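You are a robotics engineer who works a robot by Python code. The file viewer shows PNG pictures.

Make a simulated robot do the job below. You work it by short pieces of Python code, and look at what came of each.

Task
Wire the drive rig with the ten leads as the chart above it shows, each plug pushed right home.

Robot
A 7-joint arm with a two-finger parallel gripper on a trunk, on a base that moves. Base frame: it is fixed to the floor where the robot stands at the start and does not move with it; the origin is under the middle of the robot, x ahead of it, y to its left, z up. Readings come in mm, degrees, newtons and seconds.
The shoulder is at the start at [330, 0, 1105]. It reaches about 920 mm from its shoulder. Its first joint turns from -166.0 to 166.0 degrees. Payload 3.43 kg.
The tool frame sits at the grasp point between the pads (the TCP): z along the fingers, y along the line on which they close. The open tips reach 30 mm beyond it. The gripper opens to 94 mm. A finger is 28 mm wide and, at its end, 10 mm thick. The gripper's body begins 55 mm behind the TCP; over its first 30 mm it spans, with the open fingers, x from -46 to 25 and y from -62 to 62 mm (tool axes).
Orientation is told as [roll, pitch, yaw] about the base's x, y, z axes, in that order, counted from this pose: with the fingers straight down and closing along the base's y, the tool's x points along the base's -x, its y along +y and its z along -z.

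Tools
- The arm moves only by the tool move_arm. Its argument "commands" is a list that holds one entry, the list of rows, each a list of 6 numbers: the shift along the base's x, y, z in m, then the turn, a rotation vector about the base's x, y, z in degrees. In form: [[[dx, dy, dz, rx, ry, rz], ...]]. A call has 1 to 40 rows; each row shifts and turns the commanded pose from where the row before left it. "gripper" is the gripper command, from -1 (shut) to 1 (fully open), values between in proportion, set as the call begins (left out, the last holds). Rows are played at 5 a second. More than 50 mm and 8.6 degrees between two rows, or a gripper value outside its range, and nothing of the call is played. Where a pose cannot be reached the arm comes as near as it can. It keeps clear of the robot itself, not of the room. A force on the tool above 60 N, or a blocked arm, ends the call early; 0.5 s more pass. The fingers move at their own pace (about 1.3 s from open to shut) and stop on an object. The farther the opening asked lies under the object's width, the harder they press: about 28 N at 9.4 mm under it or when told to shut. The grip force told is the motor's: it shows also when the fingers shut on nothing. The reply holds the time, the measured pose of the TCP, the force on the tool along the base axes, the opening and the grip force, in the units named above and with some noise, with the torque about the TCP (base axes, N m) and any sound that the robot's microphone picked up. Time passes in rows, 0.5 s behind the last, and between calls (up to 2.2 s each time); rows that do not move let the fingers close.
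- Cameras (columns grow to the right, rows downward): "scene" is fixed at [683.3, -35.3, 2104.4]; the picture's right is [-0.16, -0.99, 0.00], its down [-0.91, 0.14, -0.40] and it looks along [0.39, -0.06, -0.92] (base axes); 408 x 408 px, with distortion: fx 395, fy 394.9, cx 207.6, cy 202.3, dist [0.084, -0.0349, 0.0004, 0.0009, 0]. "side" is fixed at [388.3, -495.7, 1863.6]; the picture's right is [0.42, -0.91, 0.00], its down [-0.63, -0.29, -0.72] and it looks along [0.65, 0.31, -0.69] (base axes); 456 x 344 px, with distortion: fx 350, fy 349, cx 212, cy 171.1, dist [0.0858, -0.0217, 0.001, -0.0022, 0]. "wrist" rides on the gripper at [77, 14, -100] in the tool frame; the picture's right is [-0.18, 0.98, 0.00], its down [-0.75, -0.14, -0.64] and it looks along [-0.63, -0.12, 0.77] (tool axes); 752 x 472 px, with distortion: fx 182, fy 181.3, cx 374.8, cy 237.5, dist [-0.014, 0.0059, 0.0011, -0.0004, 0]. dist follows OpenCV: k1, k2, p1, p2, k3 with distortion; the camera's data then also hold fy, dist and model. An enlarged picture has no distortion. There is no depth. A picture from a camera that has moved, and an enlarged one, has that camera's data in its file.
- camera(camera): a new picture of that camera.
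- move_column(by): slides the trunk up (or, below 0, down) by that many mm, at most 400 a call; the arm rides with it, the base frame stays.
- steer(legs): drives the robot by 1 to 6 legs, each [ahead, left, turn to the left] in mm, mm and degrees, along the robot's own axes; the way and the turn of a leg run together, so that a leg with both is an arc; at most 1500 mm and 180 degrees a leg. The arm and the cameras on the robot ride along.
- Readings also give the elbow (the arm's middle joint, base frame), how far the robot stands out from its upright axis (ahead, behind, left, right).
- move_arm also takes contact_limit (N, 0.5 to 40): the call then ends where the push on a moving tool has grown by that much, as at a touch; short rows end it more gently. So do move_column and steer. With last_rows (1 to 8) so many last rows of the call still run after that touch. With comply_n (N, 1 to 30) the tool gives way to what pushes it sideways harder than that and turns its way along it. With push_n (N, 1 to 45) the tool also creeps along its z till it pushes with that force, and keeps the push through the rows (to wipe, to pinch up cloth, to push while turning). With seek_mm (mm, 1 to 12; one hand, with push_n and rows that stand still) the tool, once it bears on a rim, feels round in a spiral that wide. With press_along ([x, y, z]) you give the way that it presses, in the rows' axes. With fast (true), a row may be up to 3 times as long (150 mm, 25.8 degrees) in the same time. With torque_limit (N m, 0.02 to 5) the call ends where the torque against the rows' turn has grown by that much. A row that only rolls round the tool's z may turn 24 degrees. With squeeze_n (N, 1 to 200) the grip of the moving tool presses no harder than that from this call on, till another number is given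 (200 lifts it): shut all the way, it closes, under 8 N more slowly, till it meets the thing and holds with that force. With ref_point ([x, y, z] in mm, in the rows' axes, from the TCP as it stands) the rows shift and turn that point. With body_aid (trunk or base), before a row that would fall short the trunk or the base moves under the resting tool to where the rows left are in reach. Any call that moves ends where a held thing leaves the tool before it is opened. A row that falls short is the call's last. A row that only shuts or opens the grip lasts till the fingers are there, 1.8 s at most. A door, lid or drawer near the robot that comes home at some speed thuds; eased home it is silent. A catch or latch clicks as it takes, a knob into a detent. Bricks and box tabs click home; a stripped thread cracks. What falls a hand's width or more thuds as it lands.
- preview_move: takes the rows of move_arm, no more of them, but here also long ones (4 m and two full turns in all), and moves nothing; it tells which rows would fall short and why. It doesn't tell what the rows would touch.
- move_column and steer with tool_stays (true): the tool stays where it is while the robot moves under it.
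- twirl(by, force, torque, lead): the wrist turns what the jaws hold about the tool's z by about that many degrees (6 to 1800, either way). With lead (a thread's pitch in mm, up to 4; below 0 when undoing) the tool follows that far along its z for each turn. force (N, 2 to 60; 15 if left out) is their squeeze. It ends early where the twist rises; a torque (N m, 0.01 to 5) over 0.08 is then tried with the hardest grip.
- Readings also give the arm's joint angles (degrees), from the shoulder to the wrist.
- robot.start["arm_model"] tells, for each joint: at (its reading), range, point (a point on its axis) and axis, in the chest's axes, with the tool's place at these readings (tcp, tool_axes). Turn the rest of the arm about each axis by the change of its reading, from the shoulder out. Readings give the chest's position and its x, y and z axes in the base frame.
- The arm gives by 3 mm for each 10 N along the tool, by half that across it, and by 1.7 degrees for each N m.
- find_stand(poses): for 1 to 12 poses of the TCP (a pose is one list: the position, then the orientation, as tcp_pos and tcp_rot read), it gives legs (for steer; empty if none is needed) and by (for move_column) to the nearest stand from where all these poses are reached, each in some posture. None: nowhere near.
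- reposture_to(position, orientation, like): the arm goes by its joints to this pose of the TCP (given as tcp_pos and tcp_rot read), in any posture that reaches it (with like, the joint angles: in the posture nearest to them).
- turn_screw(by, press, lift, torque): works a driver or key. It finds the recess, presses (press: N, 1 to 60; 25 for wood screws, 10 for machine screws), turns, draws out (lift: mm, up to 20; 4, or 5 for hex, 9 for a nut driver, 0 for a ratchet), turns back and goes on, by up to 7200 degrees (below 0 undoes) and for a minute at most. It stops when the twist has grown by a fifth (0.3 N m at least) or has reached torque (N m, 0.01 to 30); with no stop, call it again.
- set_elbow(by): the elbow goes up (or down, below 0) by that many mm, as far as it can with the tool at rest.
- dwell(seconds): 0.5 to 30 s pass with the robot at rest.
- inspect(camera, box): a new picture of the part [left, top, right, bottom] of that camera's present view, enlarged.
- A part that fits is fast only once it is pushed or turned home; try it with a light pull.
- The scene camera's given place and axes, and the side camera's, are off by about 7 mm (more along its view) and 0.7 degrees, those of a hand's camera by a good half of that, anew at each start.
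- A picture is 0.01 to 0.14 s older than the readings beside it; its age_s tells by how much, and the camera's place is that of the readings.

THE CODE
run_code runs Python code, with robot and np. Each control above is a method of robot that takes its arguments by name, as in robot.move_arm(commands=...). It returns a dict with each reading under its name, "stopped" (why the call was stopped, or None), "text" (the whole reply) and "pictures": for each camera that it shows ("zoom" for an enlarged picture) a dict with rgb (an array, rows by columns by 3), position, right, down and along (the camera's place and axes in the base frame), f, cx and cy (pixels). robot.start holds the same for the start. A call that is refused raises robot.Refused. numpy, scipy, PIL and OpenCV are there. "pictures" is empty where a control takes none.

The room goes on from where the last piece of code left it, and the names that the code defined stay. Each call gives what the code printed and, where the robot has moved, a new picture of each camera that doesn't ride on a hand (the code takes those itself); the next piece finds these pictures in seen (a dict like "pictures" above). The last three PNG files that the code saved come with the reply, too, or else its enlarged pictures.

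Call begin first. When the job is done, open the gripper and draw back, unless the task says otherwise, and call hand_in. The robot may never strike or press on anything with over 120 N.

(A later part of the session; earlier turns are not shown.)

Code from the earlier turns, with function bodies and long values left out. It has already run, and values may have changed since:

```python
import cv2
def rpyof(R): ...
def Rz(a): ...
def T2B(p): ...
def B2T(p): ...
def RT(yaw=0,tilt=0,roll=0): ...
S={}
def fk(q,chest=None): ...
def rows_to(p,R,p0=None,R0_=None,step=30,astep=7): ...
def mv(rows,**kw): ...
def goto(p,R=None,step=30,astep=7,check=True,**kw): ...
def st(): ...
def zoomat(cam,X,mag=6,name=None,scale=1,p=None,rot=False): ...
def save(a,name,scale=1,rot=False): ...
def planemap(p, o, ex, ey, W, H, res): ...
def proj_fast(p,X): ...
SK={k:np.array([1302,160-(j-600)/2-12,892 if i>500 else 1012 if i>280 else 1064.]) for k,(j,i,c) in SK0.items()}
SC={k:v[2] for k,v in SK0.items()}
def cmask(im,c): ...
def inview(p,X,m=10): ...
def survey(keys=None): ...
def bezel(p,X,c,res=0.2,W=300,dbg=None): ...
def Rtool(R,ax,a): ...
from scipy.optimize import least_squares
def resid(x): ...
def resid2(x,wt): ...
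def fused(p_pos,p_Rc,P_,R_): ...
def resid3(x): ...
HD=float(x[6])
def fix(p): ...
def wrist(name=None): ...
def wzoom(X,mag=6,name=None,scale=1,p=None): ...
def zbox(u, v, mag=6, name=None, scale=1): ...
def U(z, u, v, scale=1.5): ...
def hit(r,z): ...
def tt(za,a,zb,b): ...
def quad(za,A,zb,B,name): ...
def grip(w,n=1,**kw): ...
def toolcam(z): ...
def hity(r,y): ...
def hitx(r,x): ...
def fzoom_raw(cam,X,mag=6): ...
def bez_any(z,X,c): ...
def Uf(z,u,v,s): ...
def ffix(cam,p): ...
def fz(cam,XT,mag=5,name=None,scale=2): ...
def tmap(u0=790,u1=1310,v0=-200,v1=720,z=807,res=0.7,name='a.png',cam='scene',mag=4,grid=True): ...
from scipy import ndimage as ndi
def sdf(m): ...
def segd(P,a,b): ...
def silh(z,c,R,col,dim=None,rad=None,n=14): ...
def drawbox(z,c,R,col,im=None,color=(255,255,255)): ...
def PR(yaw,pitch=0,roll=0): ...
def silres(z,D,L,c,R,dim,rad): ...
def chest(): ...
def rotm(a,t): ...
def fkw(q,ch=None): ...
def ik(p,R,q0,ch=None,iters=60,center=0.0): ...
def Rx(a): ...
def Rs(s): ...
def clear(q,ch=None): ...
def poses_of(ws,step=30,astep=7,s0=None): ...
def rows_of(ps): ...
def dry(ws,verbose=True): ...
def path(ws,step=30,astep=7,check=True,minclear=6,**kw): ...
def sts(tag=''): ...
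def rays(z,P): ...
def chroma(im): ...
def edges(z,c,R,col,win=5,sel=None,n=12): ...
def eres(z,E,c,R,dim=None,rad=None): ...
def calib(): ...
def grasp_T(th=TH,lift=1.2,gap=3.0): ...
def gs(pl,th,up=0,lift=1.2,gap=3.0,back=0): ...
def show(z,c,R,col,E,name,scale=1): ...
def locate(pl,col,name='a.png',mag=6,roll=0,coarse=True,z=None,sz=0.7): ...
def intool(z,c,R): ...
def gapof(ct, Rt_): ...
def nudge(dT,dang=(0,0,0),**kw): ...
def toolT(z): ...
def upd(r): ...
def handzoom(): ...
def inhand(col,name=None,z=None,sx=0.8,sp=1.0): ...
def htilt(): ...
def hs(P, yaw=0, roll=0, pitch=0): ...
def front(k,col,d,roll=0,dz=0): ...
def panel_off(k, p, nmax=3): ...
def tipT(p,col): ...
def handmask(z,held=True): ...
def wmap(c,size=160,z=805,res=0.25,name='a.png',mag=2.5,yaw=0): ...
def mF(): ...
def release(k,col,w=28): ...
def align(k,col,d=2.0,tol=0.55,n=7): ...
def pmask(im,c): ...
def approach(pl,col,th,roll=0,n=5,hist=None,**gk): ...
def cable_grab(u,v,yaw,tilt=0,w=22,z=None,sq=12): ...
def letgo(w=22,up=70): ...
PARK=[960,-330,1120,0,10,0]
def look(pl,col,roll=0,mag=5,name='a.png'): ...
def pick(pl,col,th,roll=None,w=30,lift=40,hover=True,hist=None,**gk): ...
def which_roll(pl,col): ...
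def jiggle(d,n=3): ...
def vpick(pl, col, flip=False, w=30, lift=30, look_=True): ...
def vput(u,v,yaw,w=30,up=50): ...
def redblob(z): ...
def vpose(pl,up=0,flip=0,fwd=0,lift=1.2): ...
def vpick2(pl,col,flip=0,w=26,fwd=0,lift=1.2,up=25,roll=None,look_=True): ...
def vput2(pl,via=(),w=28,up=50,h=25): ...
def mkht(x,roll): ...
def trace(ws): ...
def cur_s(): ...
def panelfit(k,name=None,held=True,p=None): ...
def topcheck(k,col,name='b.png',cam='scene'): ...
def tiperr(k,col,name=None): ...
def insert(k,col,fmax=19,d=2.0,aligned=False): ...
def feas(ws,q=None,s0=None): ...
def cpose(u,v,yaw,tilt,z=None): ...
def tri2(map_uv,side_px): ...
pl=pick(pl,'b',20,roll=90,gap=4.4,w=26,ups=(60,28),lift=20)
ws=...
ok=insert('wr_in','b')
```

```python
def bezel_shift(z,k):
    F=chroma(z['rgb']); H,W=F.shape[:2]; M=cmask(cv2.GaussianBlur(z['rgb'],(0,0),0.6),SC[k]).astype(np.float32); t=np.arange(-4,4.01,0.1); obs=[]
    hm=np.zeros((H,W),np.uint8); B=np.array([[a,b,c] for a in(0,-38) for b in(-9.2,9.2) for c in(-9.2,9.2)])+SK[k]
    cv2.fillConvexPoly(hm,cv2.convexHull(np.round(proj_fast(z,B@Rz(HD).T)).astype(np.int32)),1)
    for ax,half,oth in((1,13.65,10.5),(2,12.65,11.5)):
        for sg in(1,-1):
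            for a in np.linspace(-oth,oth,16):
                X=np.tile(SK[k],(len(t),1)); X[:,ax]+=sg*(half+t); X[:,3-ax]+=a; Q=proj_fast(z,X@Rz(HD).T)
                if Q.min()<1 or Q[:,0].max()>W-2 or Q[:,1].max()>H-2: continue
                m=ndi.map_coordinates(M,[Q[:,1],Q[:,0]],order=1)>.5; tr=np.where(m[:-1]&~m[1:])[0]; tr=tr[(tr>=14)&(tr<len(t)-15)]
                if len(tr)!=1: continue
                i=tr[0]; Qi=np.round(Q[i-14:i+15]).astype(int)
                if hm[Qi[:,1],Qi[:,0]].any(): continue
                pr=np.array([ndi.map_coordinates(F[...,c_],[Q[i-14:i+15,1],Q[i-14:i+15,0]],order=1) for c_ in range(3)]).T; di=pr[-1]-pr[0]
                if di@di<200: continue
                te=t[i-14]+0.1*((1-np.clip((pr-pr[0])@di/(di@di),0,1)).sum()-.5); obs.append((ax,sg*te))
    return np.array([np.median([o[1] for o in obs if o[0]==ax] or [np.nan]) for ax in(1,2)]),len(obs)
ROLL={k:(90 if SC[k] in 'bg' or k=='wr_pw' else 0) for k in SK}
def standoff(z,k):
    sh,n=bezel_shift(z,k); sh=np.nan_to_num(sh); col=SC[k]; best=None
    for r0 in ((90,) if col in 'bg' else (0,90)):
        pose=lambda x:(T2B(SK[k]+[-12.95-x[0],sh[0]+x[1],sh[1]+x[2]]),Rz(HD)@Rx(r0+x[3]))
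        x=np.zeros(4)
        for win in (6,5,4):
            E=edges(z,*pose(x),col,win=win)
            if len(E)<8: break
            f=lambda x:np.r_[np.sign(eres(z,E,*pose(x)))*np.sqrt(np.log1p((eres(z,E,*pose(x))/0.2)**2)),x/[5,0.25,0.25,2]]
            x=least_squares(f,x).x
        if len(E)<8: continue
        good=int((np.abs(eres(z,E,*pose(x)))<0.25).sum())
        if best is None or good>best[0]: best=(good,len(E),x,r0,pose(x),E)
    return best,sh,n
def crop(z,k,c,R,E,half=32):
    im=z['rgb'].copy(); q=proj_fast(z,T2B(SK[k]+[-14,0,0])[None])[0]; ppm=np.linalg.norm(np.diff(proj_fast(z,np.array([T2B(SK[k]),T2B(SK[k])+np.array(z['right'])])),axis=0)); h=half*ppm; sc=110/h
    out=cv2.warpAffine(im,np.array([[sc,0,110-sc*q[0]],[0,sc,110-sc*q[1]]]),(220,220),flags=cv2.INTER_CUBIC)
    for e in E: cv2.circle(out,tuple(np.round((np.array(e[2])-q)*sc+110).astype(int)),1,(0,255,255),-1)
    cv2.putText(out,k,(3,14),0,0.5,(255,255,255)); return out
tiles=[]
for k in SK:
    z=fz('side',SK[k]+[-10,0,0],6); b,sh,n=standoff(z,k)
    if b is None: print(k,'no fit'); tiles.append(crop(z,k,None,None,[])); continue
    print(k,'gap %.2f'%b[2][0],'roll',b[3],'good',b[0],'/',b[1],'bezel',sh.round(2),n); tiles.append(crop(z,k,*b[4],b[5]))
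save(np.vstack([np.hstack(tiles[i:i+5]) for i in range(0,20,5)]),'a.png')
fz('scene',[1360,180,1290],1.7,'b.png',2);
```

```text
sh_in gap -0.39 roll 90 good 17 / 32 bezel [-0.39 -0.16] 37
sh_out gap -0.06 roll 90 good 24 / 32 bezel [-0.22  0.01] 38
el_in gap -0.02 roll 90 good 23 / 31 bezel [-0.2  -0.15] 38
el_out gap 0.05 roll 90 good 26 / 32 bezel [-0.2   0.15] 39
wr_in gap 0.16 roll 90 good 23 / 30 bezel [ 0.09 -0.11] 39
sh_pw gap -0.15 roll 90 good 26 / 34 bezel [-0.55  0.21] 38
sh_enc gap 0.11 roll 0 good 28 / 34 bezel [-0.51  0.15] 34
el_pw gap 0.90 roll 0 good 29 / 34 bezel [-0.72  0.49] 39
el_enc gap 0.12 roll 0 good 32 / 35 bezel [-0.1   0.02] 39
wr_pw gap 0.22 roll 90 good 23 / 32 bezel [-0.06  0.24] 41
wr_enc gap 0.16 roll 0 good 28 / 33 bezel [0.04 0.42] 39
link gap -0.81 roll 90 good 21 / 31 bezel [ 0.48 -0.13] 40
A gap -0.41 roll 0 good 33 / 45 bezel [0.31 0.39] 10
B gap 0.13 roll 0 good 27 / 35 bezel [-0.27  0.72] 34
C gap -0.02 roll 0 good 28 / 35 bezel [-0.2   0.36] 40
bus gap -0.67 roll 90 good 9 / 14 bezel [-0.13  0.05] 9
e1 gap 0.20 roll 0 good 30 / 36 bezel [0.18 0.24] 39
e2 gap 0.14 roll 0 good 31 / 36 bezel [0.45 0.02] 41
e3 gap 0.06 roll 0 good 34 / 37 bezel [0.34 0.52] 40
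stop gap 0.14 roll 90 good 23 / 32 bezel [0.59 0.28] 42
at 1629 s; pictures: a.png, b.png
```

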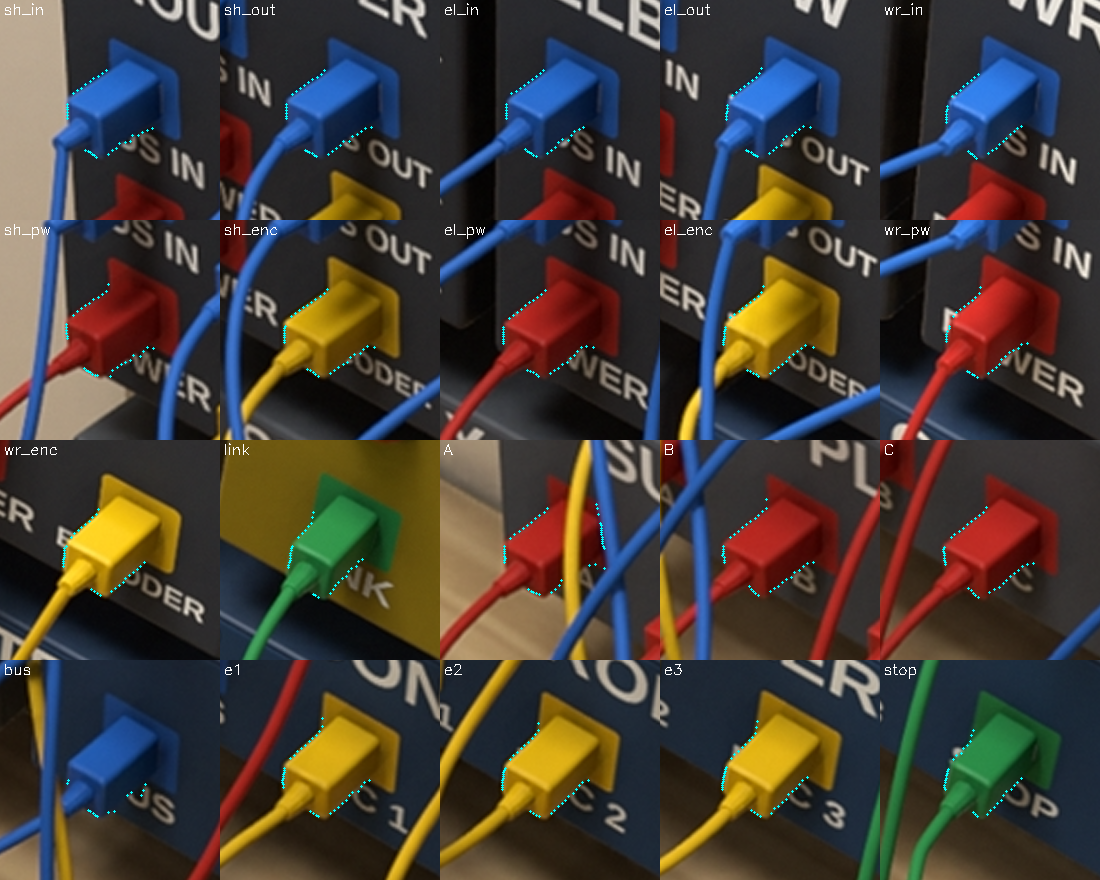

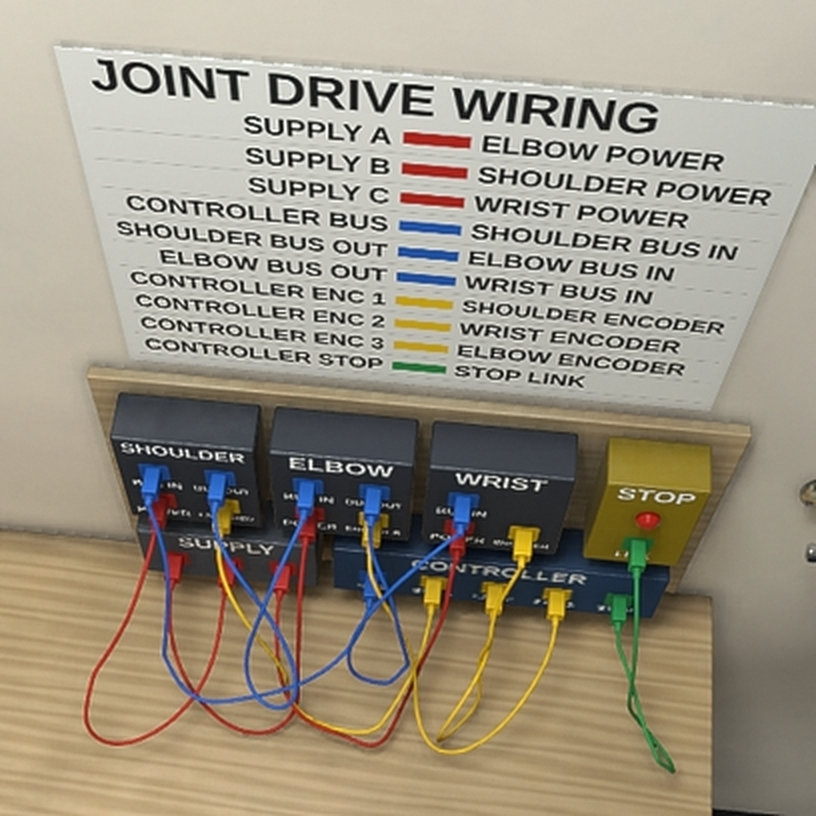

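```python
def survey(keys,name):
    p=wrist(); tiles=[]
    for k in keys:
        z=wzoom(T2B(SK[k]+[-10,0,0]),6,p=p); b,sh,n=standoff(z,k)
        if b is None: print(k,'no fit'); tiles.append(crop(z,k,None,None,[])); continue
        print(k,'gap %.2f'%b[2][0],'roll',b[3],'good',b[0],'/',b[1],'bezel',sh.round(2),n); tiles.append(crop(z,k,*b[4],b[5]))
    while len(tiles)%4: tiles.append(np.zeros_like(tiles[0]))
    save(np.vstack([np.hstack(tiles[i:i+4]) for i in range(0,len(tiles),4)]),name,1.3)
ws=[[1100,0,1150,0,25,0],[1190,140,1125,0,30,0]]
trace(ws); path(ws); upd(robot.dwell(seconds=0.8))
survey(['el_pw','el_in','sh_enc','sh_pw','sh_in','link','stop','e3','A','B','C','bus'],'a.png')
path([[1190,380,1135,0,30,0]],step=20); upd(robot.dwell(seconds=0.8)); print()
survey(['el_pw','el_in','el_enc','wr_pw','bus','C','e1','link'],'b.png')
```

```text
[1100, 0, 1150, 0, 25, 0] [82, 98, -79, 126, 85, -77, 47] 0.0 (208.0, 'hand/rig')
[1190, 140, 1125, 0, 30, 0] [59, 95, -86, 120, 70, -77, 64] 0.0 (125.8, 'hand/rig')
el_pw gap 0.36 roll 0 good 28 / 31 bezel [-0.53 -0.05] 39
el_in gap 0.05 roll 90 good 24 / 27 bezel [-0.31 -0.35] 38
sh_enc gap 0.04 roll 0 good 31 / 32 bezel [-0.79 -0.25] 38
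sh_pw gap 0.05 roll 90 good 29 / 29 bezel [-1.14 -0.22] 34
sh_in gap 0.11 roll 90 good 25 / 27 bezel [-0.96 -0.59] 36
link gap -0.53 roll 90 good 30 / 32 bezel [0.66 0.44] 37
stop gap -0.37 roll 90 good 27 / 30 bezel [0.69 1.23] 37
e3 gap -0.11 roll 0 good 32 / 33 bezel [0.39 1.09] 38
A gap 0.35 roll 90 good 15 / 17 bezel [-1.03  0.21] 17
B gap -0.20 roll 0 good 29 / 30 bezel [-1.21  0.44] 38
C gap 0.05 roll 0 good 17 / 18 bezel [-0.88  0.53] 34
bus gap 2.24 roll 90 good 12 / 20 bezel [-0.48  0.66] 19

el_pw gap 0.31 roll 0 good 31 / 31 bezel [-0.21 -0.25] 39
el_in gap -0.11 roll 90 good 25 / 29 bezel [-0.17 -0.34] 38
el_enc gap 0.23 roll 0 good 30 / 30 bezel [-0.13 -0.18] 39
wr_pw gap -0.24 roll 90 good 27 / 31 bezel [-0.02 -0.15] 39
bus gap 0.12 roll 90 good 7 / 8 bezel [ 0.02 -0.26] 33
C gap 0.38 roll 0 good 23 / 26 bezel [-0.09 -0.23] 36
e1 gap 0.30 roll 0 good 31 / 32 bezel [ 0.15 -0.02] 38
link gap -0.27 roll 90 good 27 / 29 bezel [ 0.14 -0.1 ] 38
at 1638 s; pictures: scene, side, a.png, b.png
```

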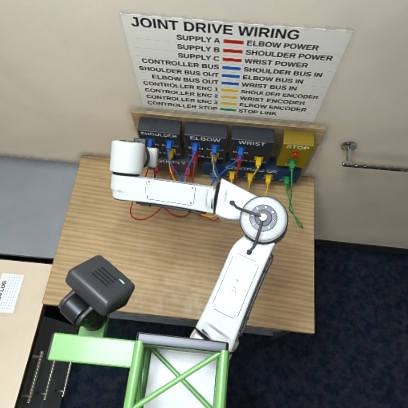

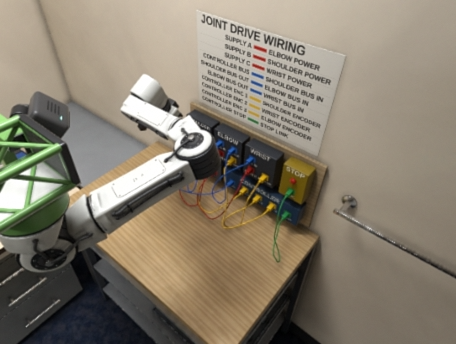

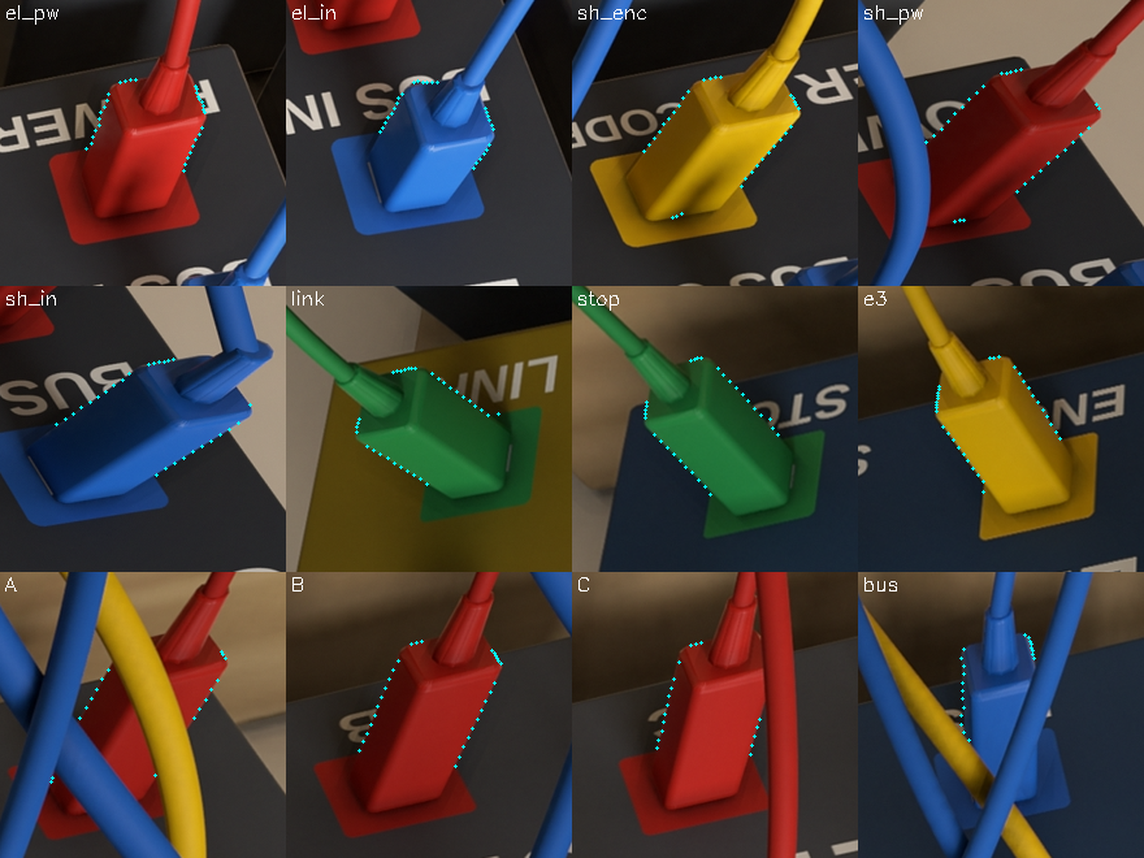

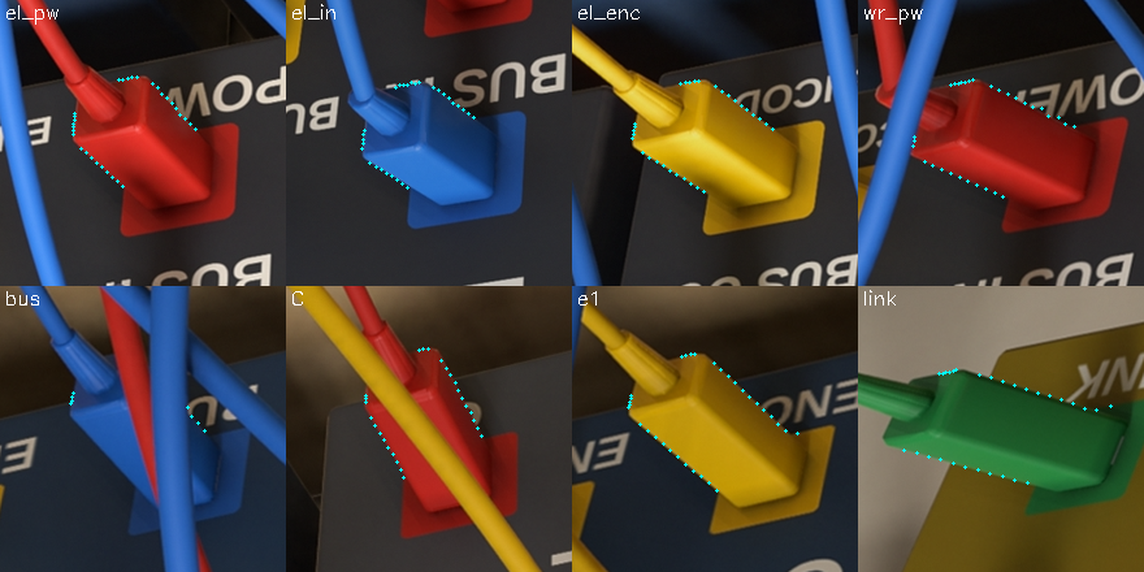

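```python
path([[1170,200,1140,0,30,0],[1160,10,1125,15,25,0]],step=22); upd(robot.dwell(seconds=0.8))
survey(['bus','e1','el_pw','el_out'],'a.png')
path([[1090,-80,1150,0,15,0],PARK]); grip(94,6); upd(robot.dwell(seconds=3)); sts()
fz('side',[1250,190,950],2.6,'b.png',2);
```

```text
bus gap 0.51 roll 90 good 9 / 13 bezel [0.76 0.  ] 1
e1 gap 0.70 roll 0 good 33 / 34 bezel [ 0.97 -0.72] 42
el_pw gap 0.53 roll 0 good 27 / 30 bezel [ 1.02 -0.5 ] 40
el_out gap 0.48 roll 90 good 27 / 30 bezel [ 0.82 -0.45] 39
 s [ 958.7 -330.5 1118.8    0.1   10.2   -0.1] F [-0.3 -0.4 -0.2] w 93.8 0.0 q [97, 99, -85, 87, 100, -85, -10] clr (295.2, 'hand/rail') t 1651.4
at 1651 s; pictures: scene, side, a.png, b.png
```

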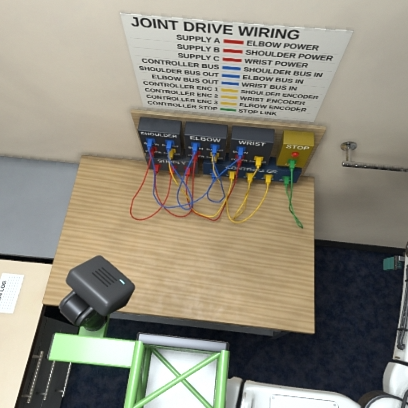

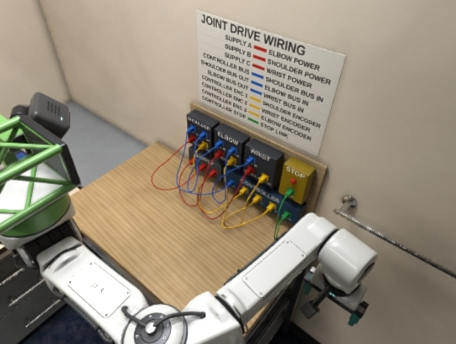

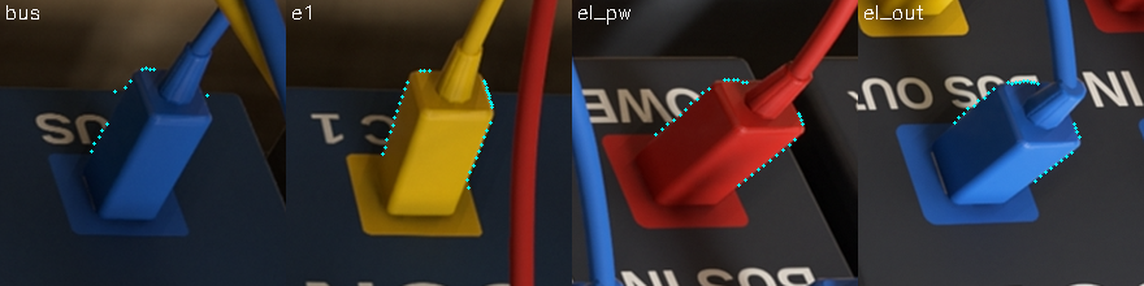

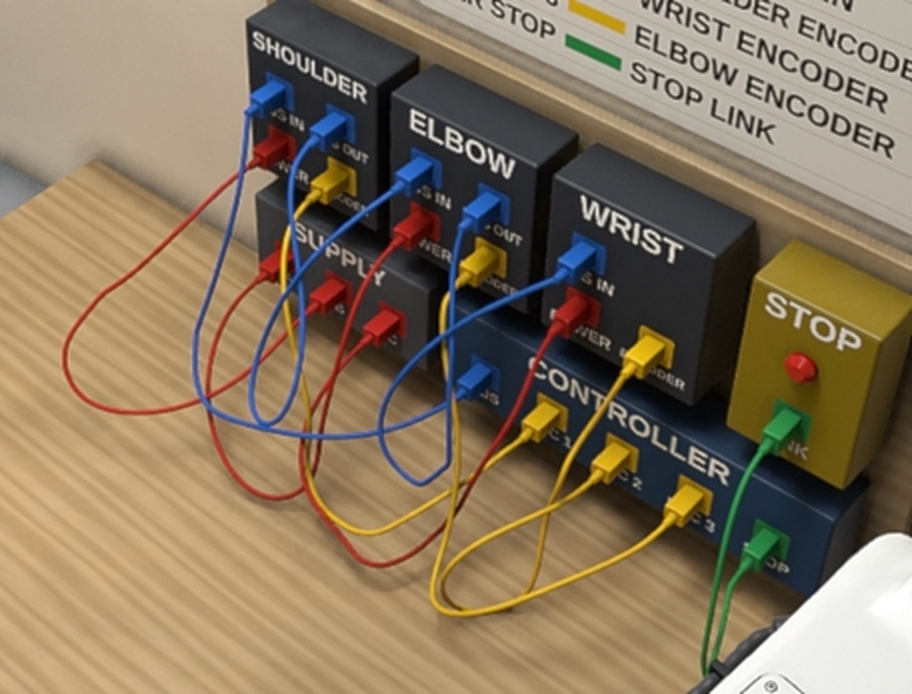

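Request:
hand_in()

```text
Handed in.
```

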